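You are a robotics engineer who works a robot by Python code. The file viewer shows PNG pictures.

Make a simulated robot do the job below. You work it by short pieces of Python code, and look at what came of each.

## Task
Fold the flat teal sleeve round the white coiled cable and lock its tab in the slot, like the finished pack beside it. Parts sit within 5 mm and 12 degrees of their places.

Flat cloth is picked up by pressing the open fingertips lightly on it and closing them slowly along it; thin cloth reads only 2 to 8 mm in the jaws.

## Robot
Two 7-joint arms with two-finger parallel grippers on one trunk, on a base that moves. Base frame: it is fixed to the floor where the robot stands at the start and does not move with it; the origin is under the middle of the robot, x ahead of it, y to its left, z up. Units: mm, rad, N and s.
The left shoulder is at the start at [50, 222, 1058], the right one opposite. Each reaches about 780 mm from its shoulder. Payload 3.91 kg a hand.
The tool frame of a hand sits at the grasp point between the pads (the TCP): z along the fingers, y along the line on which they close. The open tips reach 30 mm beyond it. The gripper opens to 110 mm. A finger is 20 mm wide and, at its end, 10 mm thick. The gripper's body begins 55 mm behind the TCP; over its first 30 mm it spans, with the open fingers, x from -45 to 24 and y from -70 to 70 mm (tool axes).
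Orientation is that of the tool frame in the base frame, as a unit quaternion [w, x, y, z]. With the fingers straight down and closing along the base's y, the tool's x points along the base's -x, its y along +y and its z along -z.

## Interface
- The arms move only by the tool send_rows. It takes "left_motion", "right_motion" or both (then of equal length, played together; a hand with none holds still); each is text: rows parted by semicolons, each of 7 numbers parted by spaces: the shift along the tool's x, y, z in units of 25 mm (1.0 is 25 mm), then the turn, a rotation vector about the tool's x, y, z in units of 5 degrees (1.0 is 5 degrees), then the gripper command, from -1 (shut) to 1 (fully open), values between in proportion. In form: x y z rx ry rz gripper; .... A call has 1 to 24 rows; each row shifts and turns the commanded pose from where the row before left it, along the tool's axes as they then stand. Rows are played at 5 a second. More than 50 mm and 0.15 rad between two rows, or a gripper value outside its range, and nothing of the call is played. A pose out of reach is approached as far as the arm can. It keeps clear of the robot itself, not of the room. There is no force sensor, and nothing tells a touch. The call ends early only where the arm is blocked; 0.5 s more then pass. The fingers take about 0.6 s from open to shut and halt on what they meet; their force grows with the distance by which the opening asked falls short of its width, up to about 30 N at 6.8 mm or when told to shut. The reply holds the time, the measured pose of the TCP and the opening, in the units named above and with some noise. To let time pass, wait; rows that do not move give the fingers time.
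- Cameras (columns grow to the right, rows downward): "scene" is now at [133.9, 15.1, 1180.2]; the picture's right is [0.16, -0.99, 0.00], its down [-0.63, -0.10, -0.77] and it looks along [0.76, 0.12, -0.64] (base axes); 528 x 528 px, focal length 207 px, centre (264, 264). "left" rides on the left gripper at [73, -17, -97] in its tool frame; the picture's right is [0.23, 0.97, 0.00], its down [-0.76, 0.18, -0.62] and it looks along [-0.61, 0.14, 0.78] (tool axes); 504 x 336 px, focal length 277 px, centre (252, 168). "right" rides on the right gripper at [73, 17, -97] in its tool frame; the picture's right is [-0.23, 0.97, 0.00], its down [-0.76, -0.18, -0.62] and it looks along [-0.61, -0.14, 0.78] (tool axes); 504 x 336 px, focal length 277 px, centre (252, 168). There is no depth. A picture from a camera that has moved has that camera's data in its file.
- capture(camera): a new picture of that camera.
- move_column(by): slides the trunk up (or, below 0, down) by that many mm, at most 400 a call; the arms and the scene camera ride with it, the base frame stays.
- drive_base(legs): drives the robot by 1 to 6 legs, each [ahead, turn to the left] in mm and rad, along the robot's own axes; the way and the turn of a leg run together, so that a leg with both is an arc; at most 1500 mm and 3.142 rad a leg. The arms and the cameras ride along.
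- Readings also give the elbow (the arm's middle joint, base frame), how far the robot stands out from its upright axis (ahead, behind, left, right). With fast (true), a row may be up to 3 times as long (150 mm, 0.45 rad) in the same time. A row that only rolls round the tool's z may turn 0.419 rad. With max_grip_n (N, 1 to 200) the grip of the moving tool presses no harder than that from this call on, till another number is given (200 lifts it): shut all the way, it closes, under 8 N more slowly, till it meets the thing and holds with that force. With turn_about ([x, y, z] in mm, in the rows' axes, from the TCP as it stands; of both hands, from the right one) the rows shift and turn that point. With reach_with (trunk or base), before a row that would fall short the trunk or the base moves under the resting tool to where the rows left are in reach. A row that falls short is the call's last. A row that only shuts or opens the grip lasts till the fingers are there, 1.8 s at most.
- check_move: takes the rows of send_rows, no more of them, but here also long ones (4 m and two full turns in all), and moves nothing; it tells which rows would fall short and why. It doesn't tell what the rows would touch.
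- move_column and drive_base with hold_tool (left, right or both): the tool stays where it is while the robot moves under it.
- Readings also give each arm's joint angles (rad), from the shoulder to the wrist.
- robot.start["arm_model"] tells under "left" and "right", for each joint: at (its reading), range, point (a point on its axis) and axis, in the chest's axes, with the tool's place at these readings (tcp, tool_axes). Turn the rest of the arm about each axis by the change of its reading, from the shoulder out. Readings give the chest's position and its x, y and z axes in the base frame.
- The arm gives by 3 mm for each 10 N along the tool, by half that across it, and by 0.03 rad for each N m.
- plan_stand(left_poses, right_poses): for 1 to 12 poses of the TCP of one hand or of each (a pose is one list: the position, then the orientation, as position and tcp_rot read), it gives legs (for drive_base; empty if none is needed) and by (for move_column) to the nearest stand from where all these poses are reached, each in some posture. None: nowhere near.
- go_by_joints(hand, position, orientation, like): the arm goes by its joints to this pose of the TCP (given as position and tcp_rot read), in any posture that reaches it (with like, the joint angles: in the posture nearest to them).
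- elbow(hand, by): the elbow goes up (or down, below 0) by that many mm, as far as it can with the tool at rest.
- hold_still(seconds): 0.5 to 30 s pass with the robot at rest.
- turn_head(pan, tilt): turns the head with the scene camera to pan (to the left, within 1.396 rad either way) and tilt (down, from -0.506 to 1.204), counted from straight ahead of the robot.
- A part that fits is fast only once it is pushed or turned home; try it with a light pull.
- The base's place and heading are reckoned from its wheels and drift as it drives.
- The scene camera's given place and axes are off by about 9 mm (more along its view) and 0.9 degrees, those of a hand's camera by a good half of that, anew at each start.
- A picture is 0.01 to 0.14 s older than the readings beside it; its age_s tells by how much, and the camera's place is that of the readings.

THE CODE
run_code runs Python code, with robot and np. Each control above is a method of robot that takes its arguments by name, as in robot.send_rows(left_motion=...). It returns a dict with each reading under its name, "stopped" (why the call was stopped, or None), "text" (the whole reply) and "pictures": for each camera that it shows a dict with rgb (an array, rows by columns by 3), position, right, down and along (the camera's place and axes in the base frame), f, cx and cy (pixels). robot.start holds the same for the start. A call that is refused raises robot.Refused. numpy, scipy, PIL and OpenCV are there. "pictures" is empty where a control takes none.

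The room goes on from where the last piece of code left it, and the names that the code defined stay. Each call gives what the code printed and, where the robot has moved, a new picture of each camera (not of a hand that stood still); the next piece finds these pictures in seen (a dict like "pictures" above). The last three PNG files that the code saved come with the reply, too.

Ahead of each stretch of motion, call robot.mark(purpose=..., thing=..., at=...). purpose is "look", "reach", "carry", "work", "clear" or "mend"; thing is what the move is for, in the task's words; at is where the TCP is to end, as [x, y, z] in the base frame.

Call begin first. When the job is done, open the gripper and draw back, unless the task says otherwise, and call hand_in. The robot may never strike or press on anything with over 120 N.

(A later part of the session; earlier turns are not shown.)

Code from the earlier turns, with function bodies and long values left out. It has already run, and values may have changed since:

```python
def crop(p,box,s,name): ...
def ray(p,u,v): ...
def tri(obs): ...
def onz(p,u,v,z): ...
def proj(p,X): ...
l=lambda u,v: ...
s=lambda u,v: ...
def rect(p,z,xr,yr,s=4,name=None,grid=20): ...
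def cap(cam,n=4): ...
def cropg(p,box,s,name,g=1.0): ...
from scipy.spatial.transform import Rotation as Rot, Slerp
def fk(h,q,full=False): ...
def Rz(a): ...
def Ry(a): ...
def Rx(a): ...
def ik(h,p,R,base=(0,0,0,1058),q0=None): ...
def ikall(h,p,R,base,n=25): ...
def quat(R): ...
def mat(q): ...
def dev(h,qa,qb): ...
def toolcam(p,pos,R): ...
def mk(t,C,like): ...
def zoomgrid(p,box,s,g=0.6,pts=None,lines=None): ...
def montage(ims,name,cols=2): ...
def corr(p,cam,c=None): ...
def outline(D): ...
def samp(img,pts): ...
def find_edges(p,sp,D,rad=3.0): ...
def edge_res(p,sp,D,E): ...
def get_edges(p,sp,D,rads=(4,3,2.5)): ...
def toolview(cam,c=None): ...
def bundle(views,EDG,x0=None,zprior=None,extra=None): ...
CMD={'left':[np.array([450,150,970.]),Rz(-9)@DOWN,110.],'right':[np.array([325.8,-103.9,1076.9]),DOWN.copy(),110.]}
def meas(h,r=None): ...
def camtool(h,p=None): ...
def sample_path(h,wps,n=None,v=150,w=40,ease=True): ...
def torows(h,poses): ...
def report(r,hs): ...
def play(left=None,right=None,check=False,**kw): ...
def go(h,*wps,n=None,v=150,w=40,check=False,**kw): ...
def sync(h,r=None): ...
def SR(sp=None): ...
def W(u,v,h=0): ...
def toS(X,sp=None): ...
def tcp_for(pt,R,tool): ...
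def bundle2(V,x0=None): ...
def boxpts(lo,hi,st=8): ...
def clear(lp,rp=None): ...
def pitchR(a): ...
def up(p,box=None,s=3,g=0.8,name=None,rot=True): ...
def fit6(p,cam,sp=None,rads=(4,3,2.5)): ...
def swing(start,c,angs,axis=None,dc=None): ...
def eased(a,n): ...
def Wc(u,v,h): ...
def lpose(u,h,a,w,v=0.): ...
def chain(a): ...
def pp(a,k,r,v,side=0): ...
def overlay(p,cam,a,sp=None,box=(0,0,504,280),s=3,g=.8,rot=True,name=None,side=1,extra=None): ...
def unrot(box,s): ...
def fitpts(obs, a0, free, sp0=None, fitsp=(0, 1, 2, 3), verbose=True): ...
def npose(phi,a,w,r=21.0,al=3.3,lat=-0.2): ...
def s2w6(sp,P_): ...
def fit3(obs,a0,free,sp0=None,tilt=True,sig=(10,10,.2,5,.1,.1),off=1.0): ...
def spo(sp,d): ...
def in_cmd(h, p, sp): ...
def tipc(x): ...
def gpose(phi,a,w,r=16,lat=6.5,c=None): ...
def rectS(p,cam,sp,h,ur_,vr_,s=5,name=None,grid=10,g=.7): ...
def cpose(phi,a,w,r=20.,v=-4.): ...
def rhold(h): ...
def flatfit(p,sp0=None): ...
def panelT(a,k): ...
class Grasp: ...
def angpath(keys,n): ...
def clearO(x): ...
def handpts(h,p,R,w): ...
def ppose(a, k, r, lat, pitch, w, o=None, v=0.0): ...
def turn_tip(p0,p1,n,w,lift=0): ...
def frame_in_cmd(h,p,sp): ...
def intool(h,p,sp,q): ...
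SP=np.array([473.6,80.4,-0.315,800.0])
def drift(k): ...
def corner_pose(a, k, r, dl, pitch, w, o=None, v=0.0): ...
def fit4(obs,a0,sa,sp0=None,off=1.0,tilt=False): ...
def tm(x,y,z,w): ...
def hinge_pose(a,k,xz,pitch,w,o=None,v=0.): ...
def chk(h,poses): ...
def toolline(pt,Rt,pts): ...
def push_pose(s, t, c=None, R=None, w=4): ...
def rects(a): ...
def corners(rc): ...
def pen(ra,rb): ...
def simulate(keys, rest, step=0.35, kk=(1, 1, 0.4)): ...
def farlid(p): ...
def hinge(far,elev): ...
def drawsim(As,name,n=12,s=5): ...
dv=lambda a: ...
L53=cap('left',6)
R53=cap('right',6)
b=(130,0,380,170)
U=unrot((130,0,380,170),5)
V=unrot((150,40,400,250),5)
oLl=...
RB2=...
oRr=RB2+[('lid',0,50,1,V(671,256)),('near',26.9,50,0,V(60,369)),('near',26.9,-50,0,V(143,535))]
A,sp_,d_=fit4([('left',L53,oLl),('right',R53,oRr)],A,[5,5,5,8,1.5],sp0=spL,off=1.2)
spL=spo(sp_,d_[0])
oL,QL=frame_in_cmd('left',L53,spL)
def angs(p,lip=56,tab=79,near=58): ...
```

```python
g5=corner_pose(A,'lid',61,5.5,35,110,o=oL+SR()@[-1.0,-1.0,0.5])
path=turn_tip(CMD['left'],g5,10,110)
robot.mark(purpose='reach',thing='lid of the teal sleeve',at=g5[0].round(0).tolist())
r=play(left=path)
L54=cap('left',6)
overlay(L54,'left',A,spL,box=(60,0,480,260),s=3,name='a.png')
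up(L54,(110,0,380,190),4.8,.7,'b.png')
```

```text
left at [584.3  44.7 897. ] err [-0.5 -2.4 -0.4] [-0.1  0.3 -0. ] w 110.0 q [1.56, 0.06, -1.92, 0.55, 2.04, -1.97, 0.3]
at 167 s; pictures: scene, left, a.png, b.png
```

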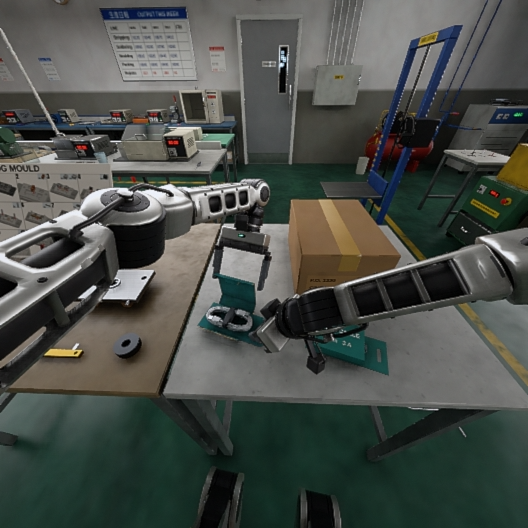

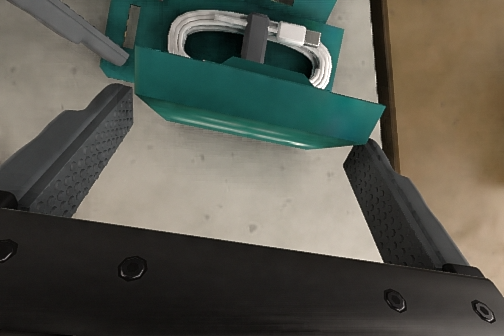

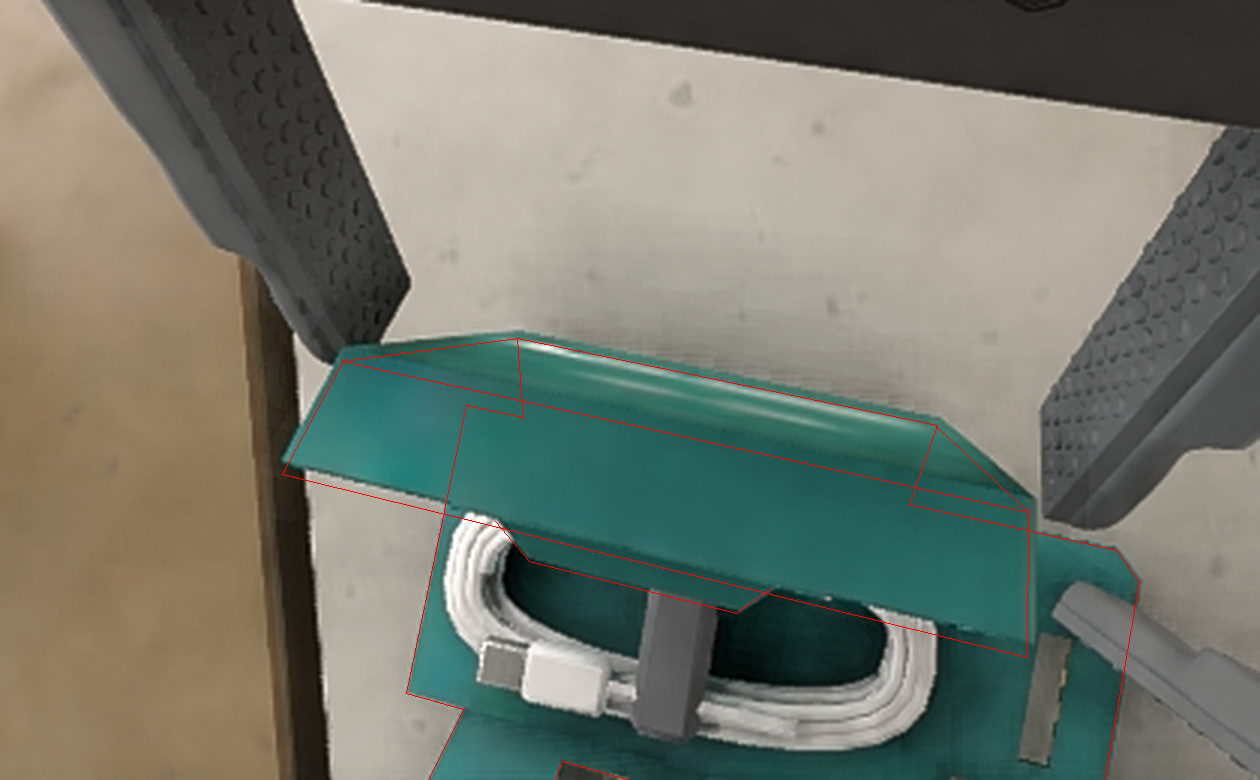

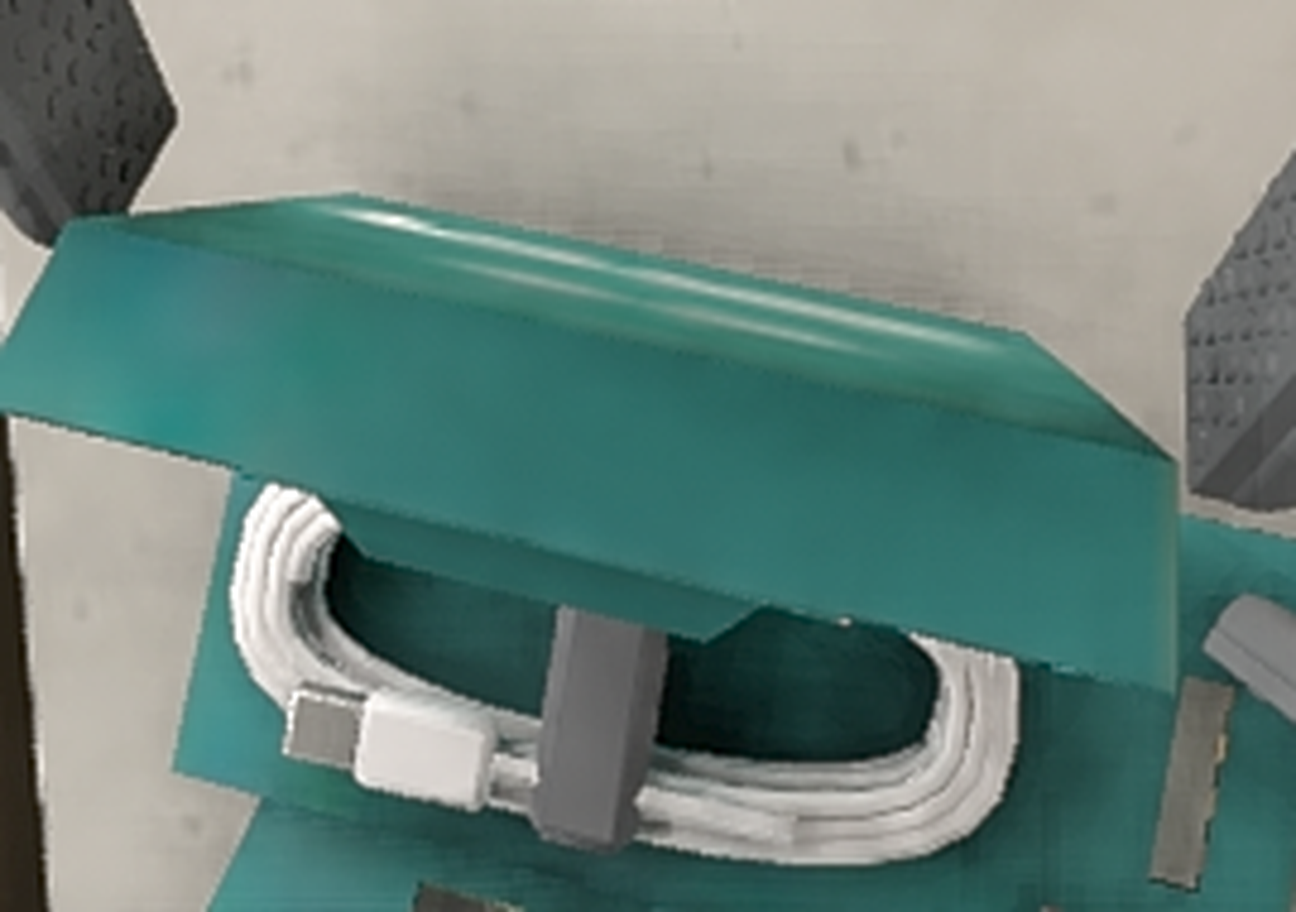

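```python
up(L54,(260,0,400,170),7,.7,'a.png')
up(L54,(90,0,230,170),7,.7,'b.png')
```

```text
at 167 s; pictures: a.png, b.png
```

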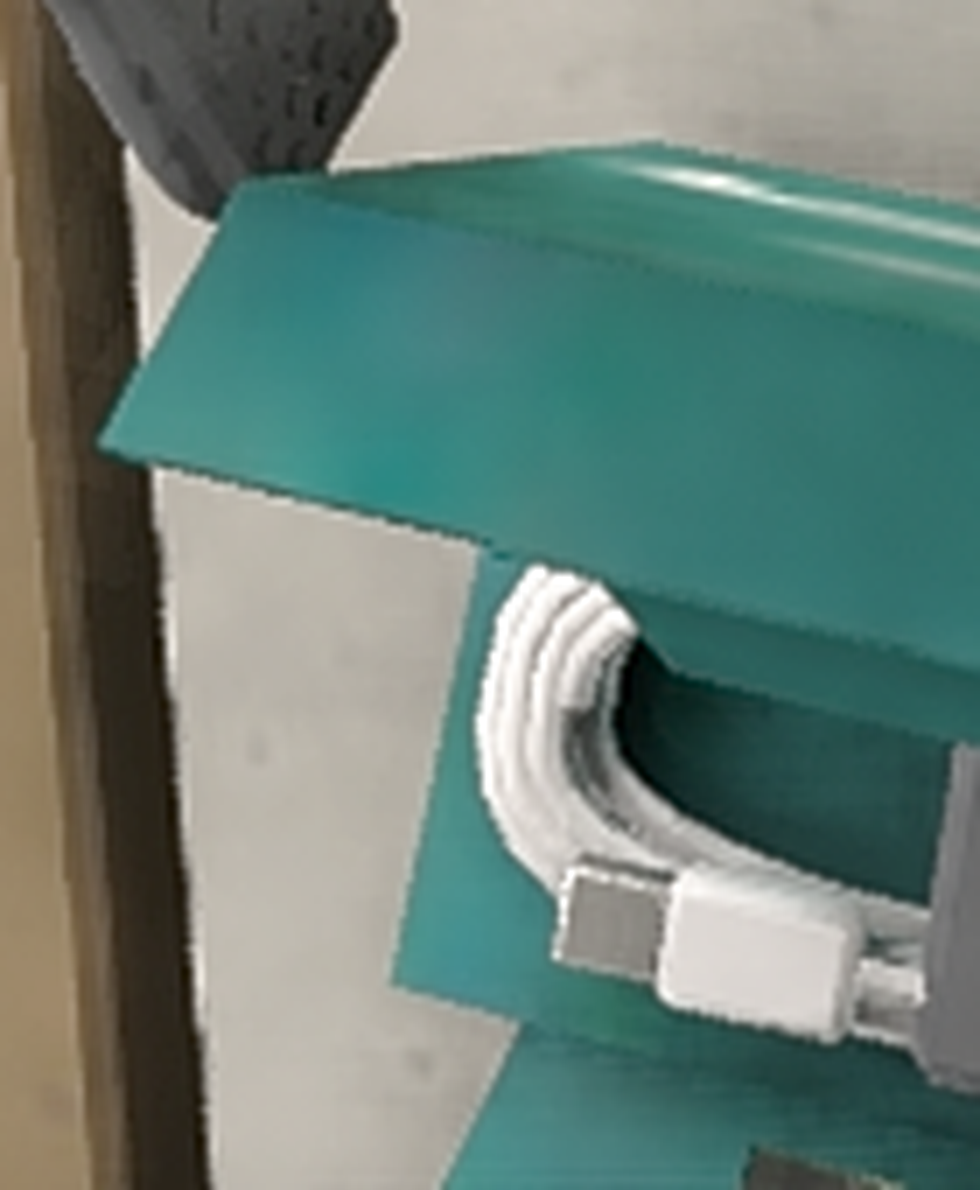

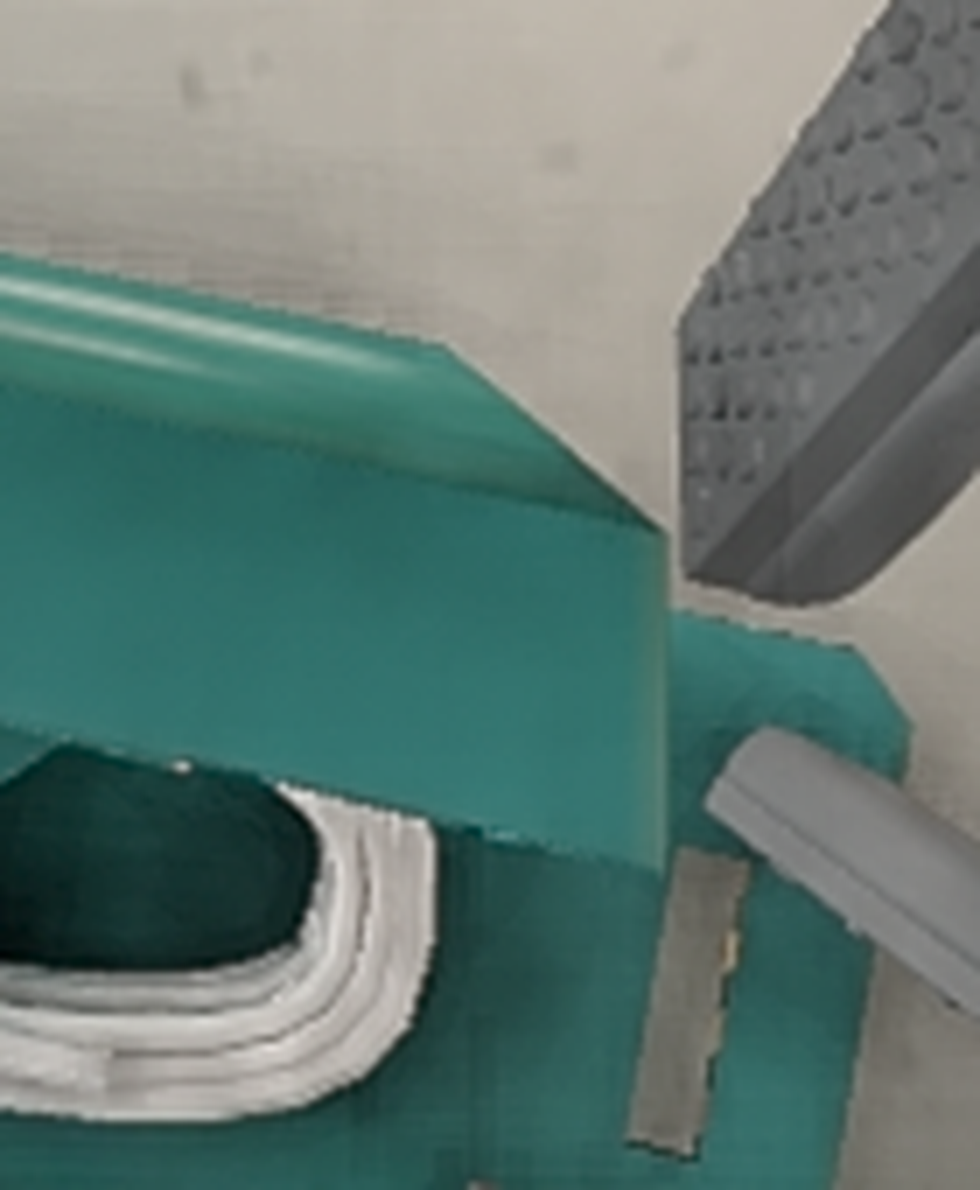

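```python
U=unrot((260,0,400,170),7);V=unrot((90,0,230,170),7)
o54=[('lip',18.7,50,-1,U(96,443)),('lip',0,50,-1,U(240,179)),('lid',0,50,-1,U(650,141)),('base',0,66,1,U(392,985)),('base',0,50,1,U(521,1022)),
     ('lip',18.7,-50,-1,V(662,872)),('lip',0,-50,-1,V(666,533)),('lid',0,-50,-1,V(443,343)),('base',76.4,-98.5,1,V(853,645)),('base',70.4,-104.5,1,V(912,725)),('tab',9.5,14.8,-1,U(672,672))]
A,sp_,d_=fit4([('left',L54,o54),('left',L53,oLl),('right',R53,oRr)],A,[5,5,5,8,1.5],sp0=spL,off=1.2)
spL=spo(sp_,d_[0]);spR=spo(sp_,d_[2])
oL,QL=frame_in_cmd('left',L54,spL);print(oL,np.degrees(Rot.from_matrix(QL@SR().T).as_rotvec()))
q=intool('left',L54,spL,[pp(A,'lid',r_,v) for r_ in (0,77.7) for v in (50,-50)]);print(q.round(1))
def padcorner(q):
    a,b=(q[0]+q[1])/2,(q[2]+q[3])/2;d=(b-a)[[0,2]];d/=np.linalg.norm(d);c=np.array([10,29.3])-a[[0,2]]
    return c@d, d[0]*c[1]-d[1]*c[0]
print('corner r, depth',padcorner(q))
overlay(L54,'left',A,spL,box=(60,0,480,260),s=3,name='a.png')
```

```text
angles [58.1 37.9 53.8 56.3 79.9] +- [0.7 0.7 0.7 0.8 1.2] sp [475.216, 81.063, -0.316, 799.754, -0.002, -0.005] off [[0.2, -0.3, 0.2], [-0.9, 0.1, -0.1], [0.7, 0.2, -0.1]] cost 16.2
[475.60718389  83.97623273 799.77080387] [ 0.20725216 -0.09855754 -0.18450784]
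[[-31.7  50.8  74.6]
 [-31.6 -49.2  75. ]
 [ 14.9  50.7  12.5]
 [ 15.1 -49.3  12.8]]
corner r, depth (np.float64(61.394614704536835), np.float64(6.002053687911594))
at 167 s; pictures: a.png
```

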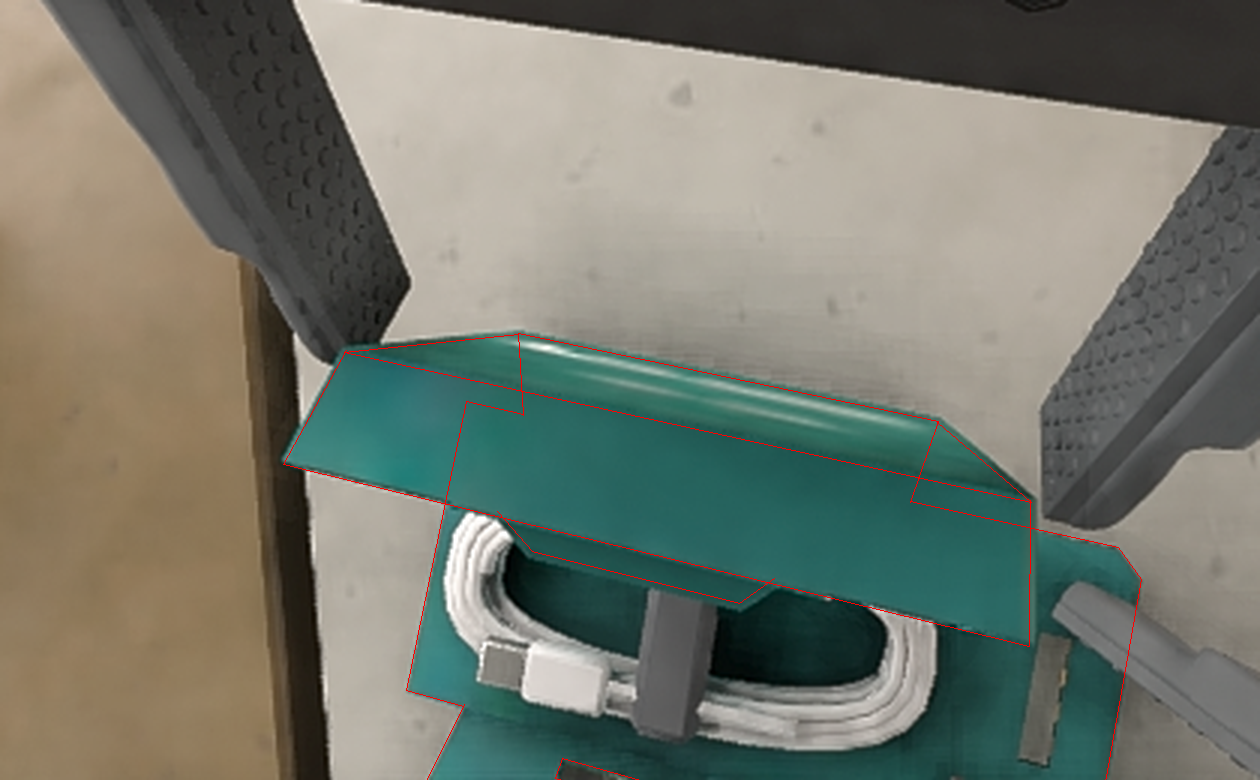

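```python
p,R,w=CMD['left']
p2=p+R@np.array([0,0.7,0])
robot.mark(purpose='reach',thing='lid of the teal sleeve',at=p2.round(0).tolist())
r=play(left=[[p2,R,104],[p2,R,98],[p2,R,92],[p2,R,92],[p2,R,92]],max_grip_n=12)
L55=cap('left',4)
wd=meas('left',r)[2]
overlay(L55,'left',A,spL,box=(60,0,480,260),s=3,name='a.png')
SP=[spL[0],spL[1],SP[2],800]
G5=Grasp(oL,SR(),A,'lid',CMD['left'])
if 97.5<wd<101:
    ap=angpath([A,[A[0],70,54,A[3],A[4]],[A[0],98,53,A[3],A[4]],[A[0],111,51,A[3],A[4]]],22)
    path=[G5(a,92,d=(0,0.5*(a[1]-A[1])/73,0)) for a in ap]
    robot.mark(purpose='work',thing='lid of the teal sleeve',at=path[-1][0].round(0).tolist())
    r=play(left=path)
    L56=cap('left',6);R56=cap('right',6)
    overlay(L56,'left',ap[-1],spL,box=(60,0,480,260),s=3,name='b.png')
    overlay(R56,'right',ap[-1],spR,box=(180,40,480,260),s=4,name='c.png')
```

```text
left at [584.9  45.  897.6] err [-0.1 -2.8  0.2] [-0.2  0.2 -0.1] w 99.3 q [1.56, 0.06, -1.92, 0.55, 2.04, -1.97, 0.3]
left at [472.1  81.9 869.5] err [-0.5 -3.1  0.5] [-0.1 -0.2  0.4] w 99.3 q [1.7, 0.87, -2.13, 2.4, 0.62, -1.17, 1.64]
at 174 s; pictures: scene, left, a.png, b.png, c.png
```

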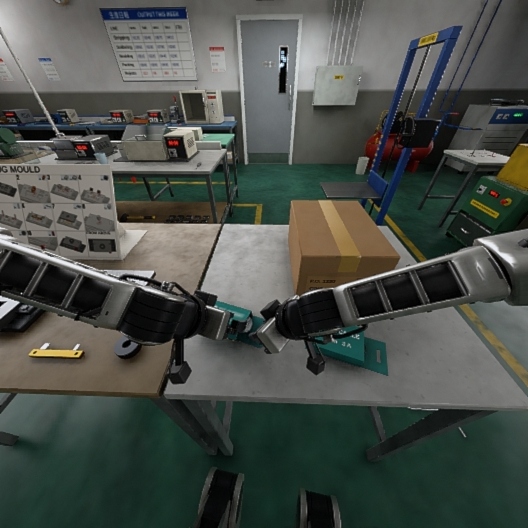

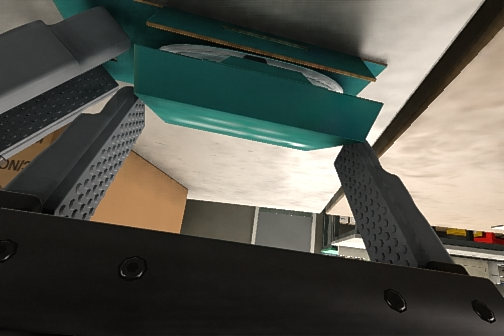

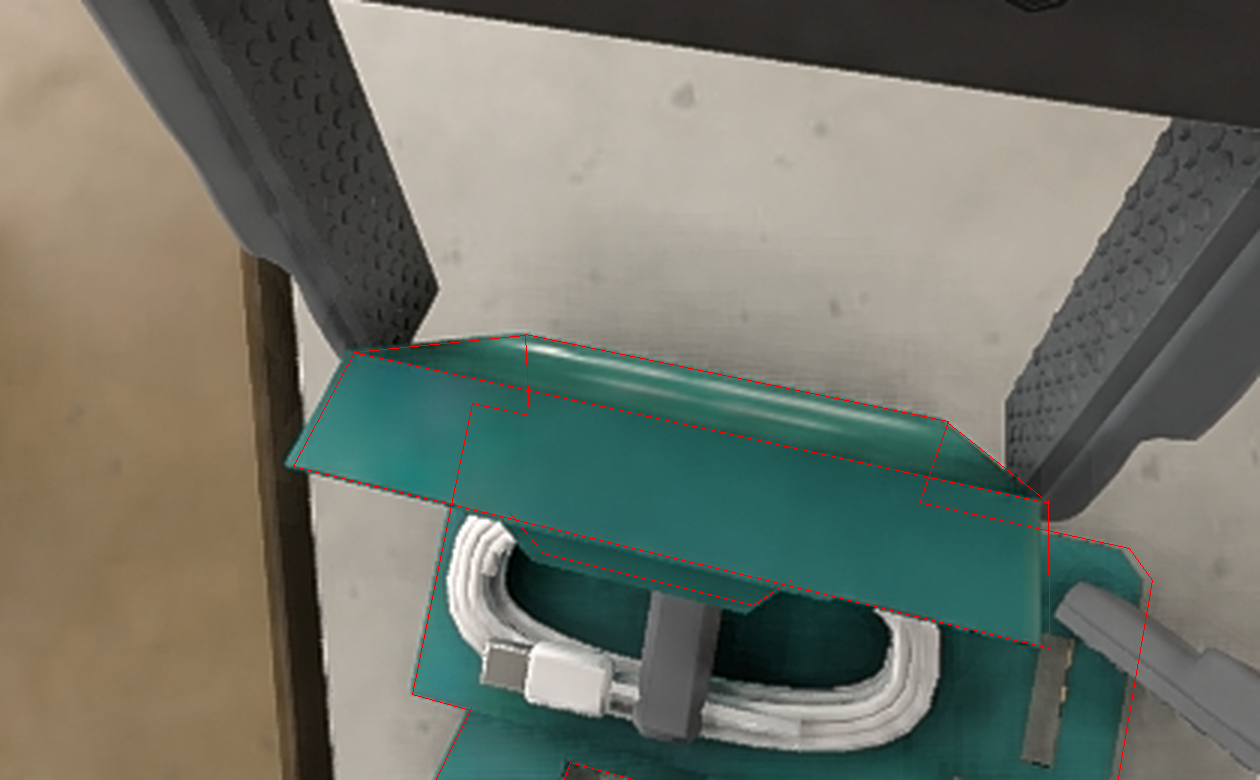

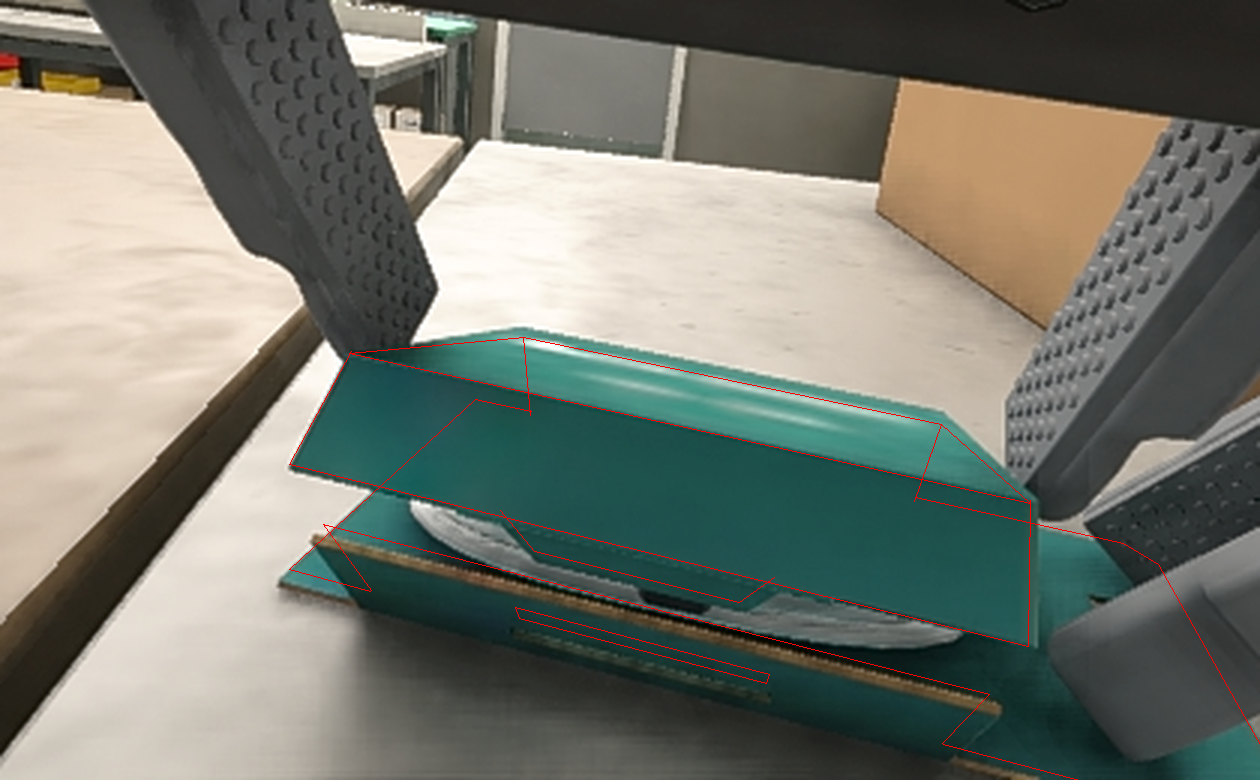

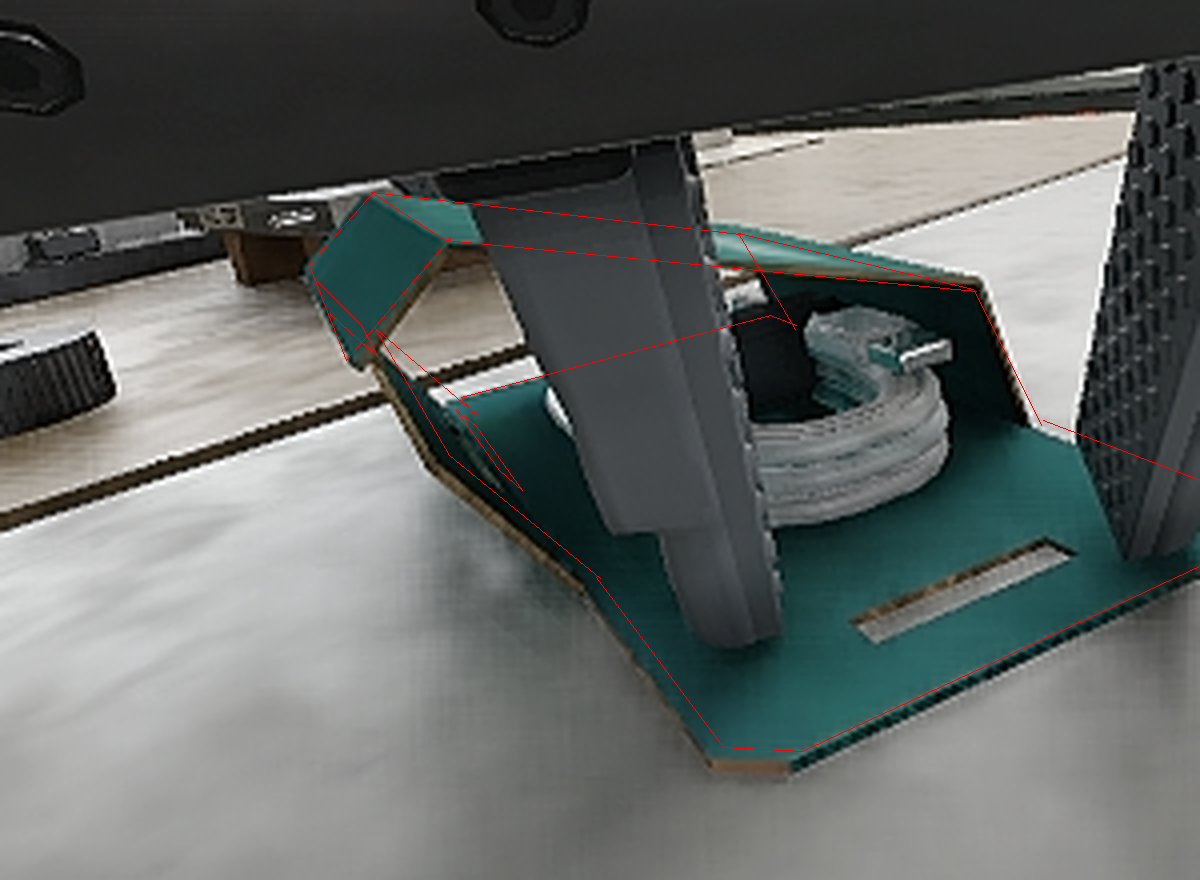

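```python
up(R56,(300,80,420,220),9,.6,'a.png')
up(R56,(160,50,330,210),7,.6,'b.png')
up(L56,(130,0,400,160),4.8,.6,'c.png')
```

```text
at 174 s; pictures: a.png, b.png, c.png
```

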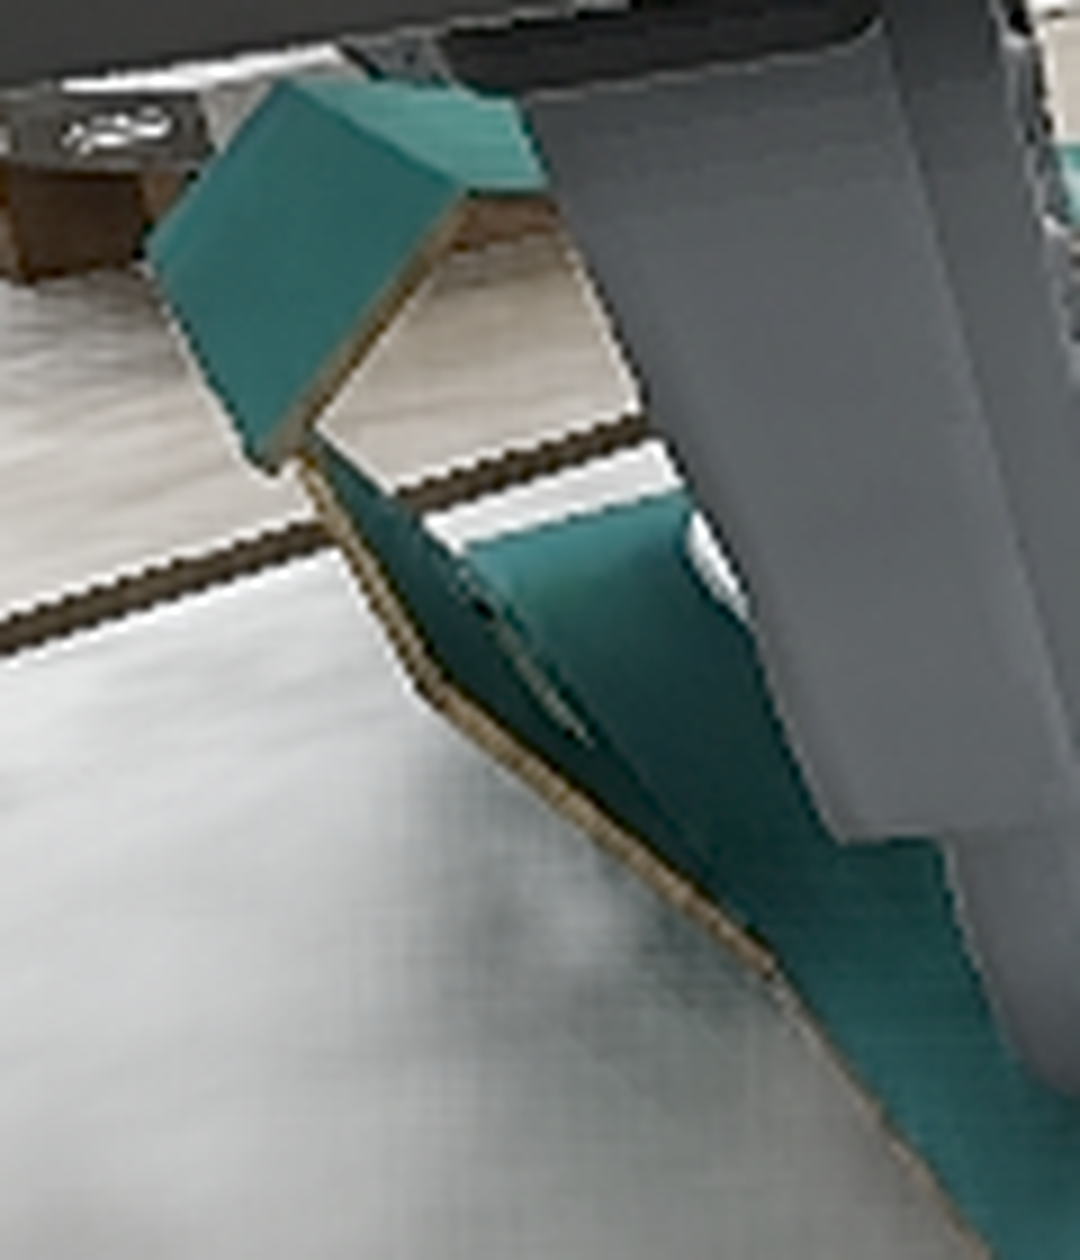

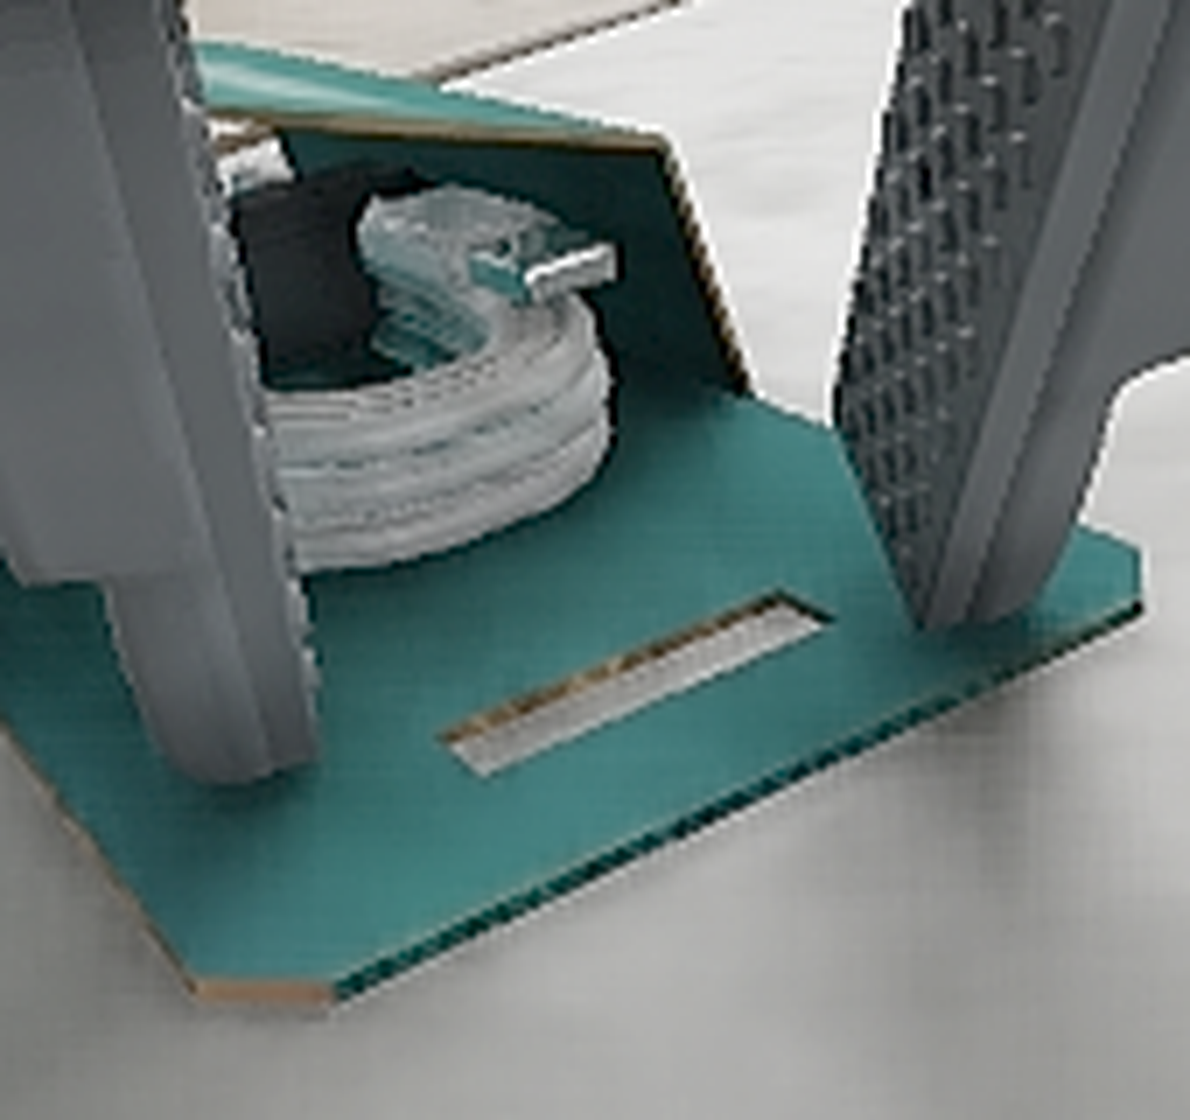

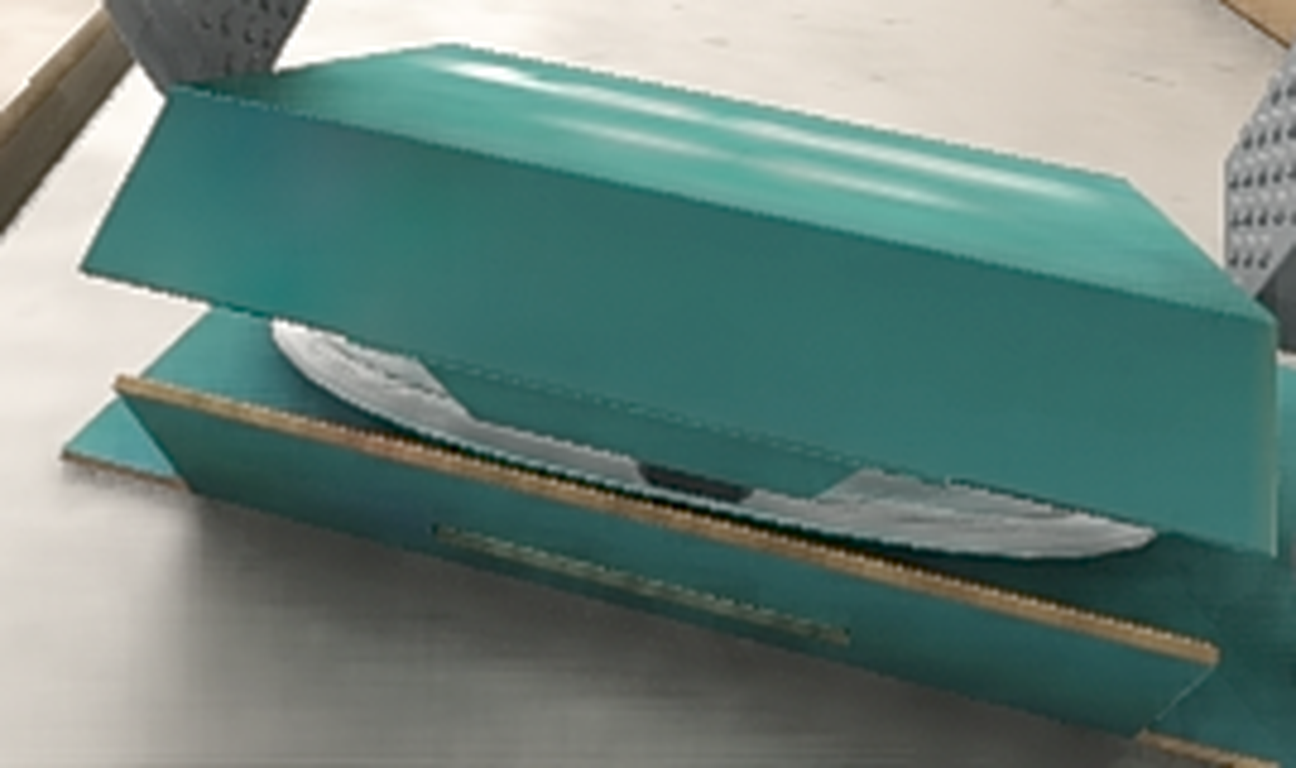

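```python
U=unrot((300,80,420,220),9);V=unrot((160,50,330,210),7);X=unrot((130,0,400,160),4.8)
oR=[('lip',0,50,-1,U(285,78)),('lip',0,-50,-1,U(463,187)),('lip',18.7,50,-1,U(143,250)),('lip',18.7,-50,-1,U(262,458)),('near',26.9,-50,0,U(424,684)),('near',0,-50,0,U(770,968)),
    ('base',0,-98.5,1,V(196,978)),('base',6,-104.5,1,V(330,985)),('base',70.4,-104.5,1,V(1141,598)),('base',76.4,-98.5,1,V(1137,548)),('far',0,-50,0,V(745,393)),('lid',0,-50,0,V(665,145))]
oLf=[('lip',0,50,-1,X(170,87)),('lip',18.7,50,-1,X(80,268)),('lid',0,50,-1,X(440,42)),('lid',0,-50,-1,X(1127,180)),('lip',0,-50,-1,X(1272,318)),('lip',18.7,-50,-1,X(1272,553)),
     ('near',26.9,50,0,X(117,383)),('near',26.9,-50,0,X(1218,655)),('base',0,66,1,X(63,452)),('tab',9.5,14.8,-1,X(472,417)),('tab',9.5,-14.8,-1,X(812,498))]
A1,sp_,d_=fit4([('left',L56,oLf),('right',R56,oR)],[58.1,109,52,56.3,79.9],[2,8,8,2,1.5],sp0=spL,off=1.2,tilt=True)
spL=spo(sp_,d_[0]);spR=spo(sp_,d_[1])
print('tip',pp(A1,'tab',9.5,0,1).round(1),'wall',pp(A1,'near',26.9,0,-1).round(1),'hinge',pp(A1,'lip',0,0).round(1))
q=intool('left',L56,spL,[pp(A1,'lid',r_,v) for r_ in (0,77.7) for v in (50,-50)]);print(q.round(1),padcorner(q))
oL2,QL2=frame_in_cmd('left',L56,spL);print(oL2,np.degrees(Rot.from_matrix(QL2@SR().T).as_rotvec()),oL)
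```

```text
angles [ 58.8 103.6  59.6  57.7  80.6] +- [0.5 0.5 0.6 0.8 1. ] sp [472.621, 81.838, -0.3, 799.795, -0.0, -0.003] off [[-0.5, -0.6, 0.6], [0.4, 0.6, -0.6]] cost 31.4
tip [-13.2   0.   29.9] wall [-14.5   0.   23.3] hinge [-4.6  0.  50. ]
[[-32.5  50.5  74.7]
 [-33.1 -49.5  75. ]
 [ 15.2  50.   13.3]
 [ 14.6 -50.   13.7]] (np.float64(62.19692001458558), np.float64(5.801263110470025))
[472.73821058  84.89255877 799.41340664] [0.07046267 0.21144494 0.39064981] [475.60718389  83.97623273 799.77080387]
at 174 s; pictures: none, as the robot has not moved
```

```python
oL=oL2;A=A1.copy();SP=[sp_[0],sp_[1],SP[2],800]
G5=Grasp(oL,SR(),A,'lid',CMD['left'])
pR,RR,wR=CMD['right']
HOLD=[pR+np.array([0,0,-1.9]),RR,wR]
r=play(right=[HOLD])
h0=chain(A)['lip'][0]
tgt=np.array([-9.8,47.5]);print(farlid(tgt))
path=[G5(angs(h0+(tgt-h0)*t),92) for t in eased(1,5)]
robot.mark(purpose='work',thing='lid of the teal sleeve',at=path[-1][0].round(0).tolist())
r=play(left=path)
L57=cap('left',6);R57=cap('right',6)
a_=angs(tgt,A[3],A[4],A[0])
montage([overlay(R57,'right',a_,spR,box=(300,80,420,220),s=5.5,g=.6),up(R57,(300,80,420,220),5.5,.6)],'a.png')
overlay(R57,'right',a_,spR,box=(160,50,330,210),s=6,g=.6,name='b.png')
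overlay(L57,'left',a_,spL,box=(130,0,400,160),s=4.8,g=.6,name='c.png')
```

```text
right at [475.4 -22.6 831. ] err [0.2 0.2 3.2] [ 0.1 -0.3  0.1] w 40.6 q [1.67, 0.29, -2.13, 1.92, -2.27, 0.59, -2.13]
(np.float64(114.59163590483837), np.float64(49.251408614397874))
left at [467.5  82.7 868.4] err [ 0.1 -3.9  1.8] [0.1 0.2 0.4] w 99.3 q [1.69, 0.88, -2.13, 2.41, 0.59, -1.17, 1.65]
at 176 s; pictures: scene, left, a.png, b.png, c.png
```

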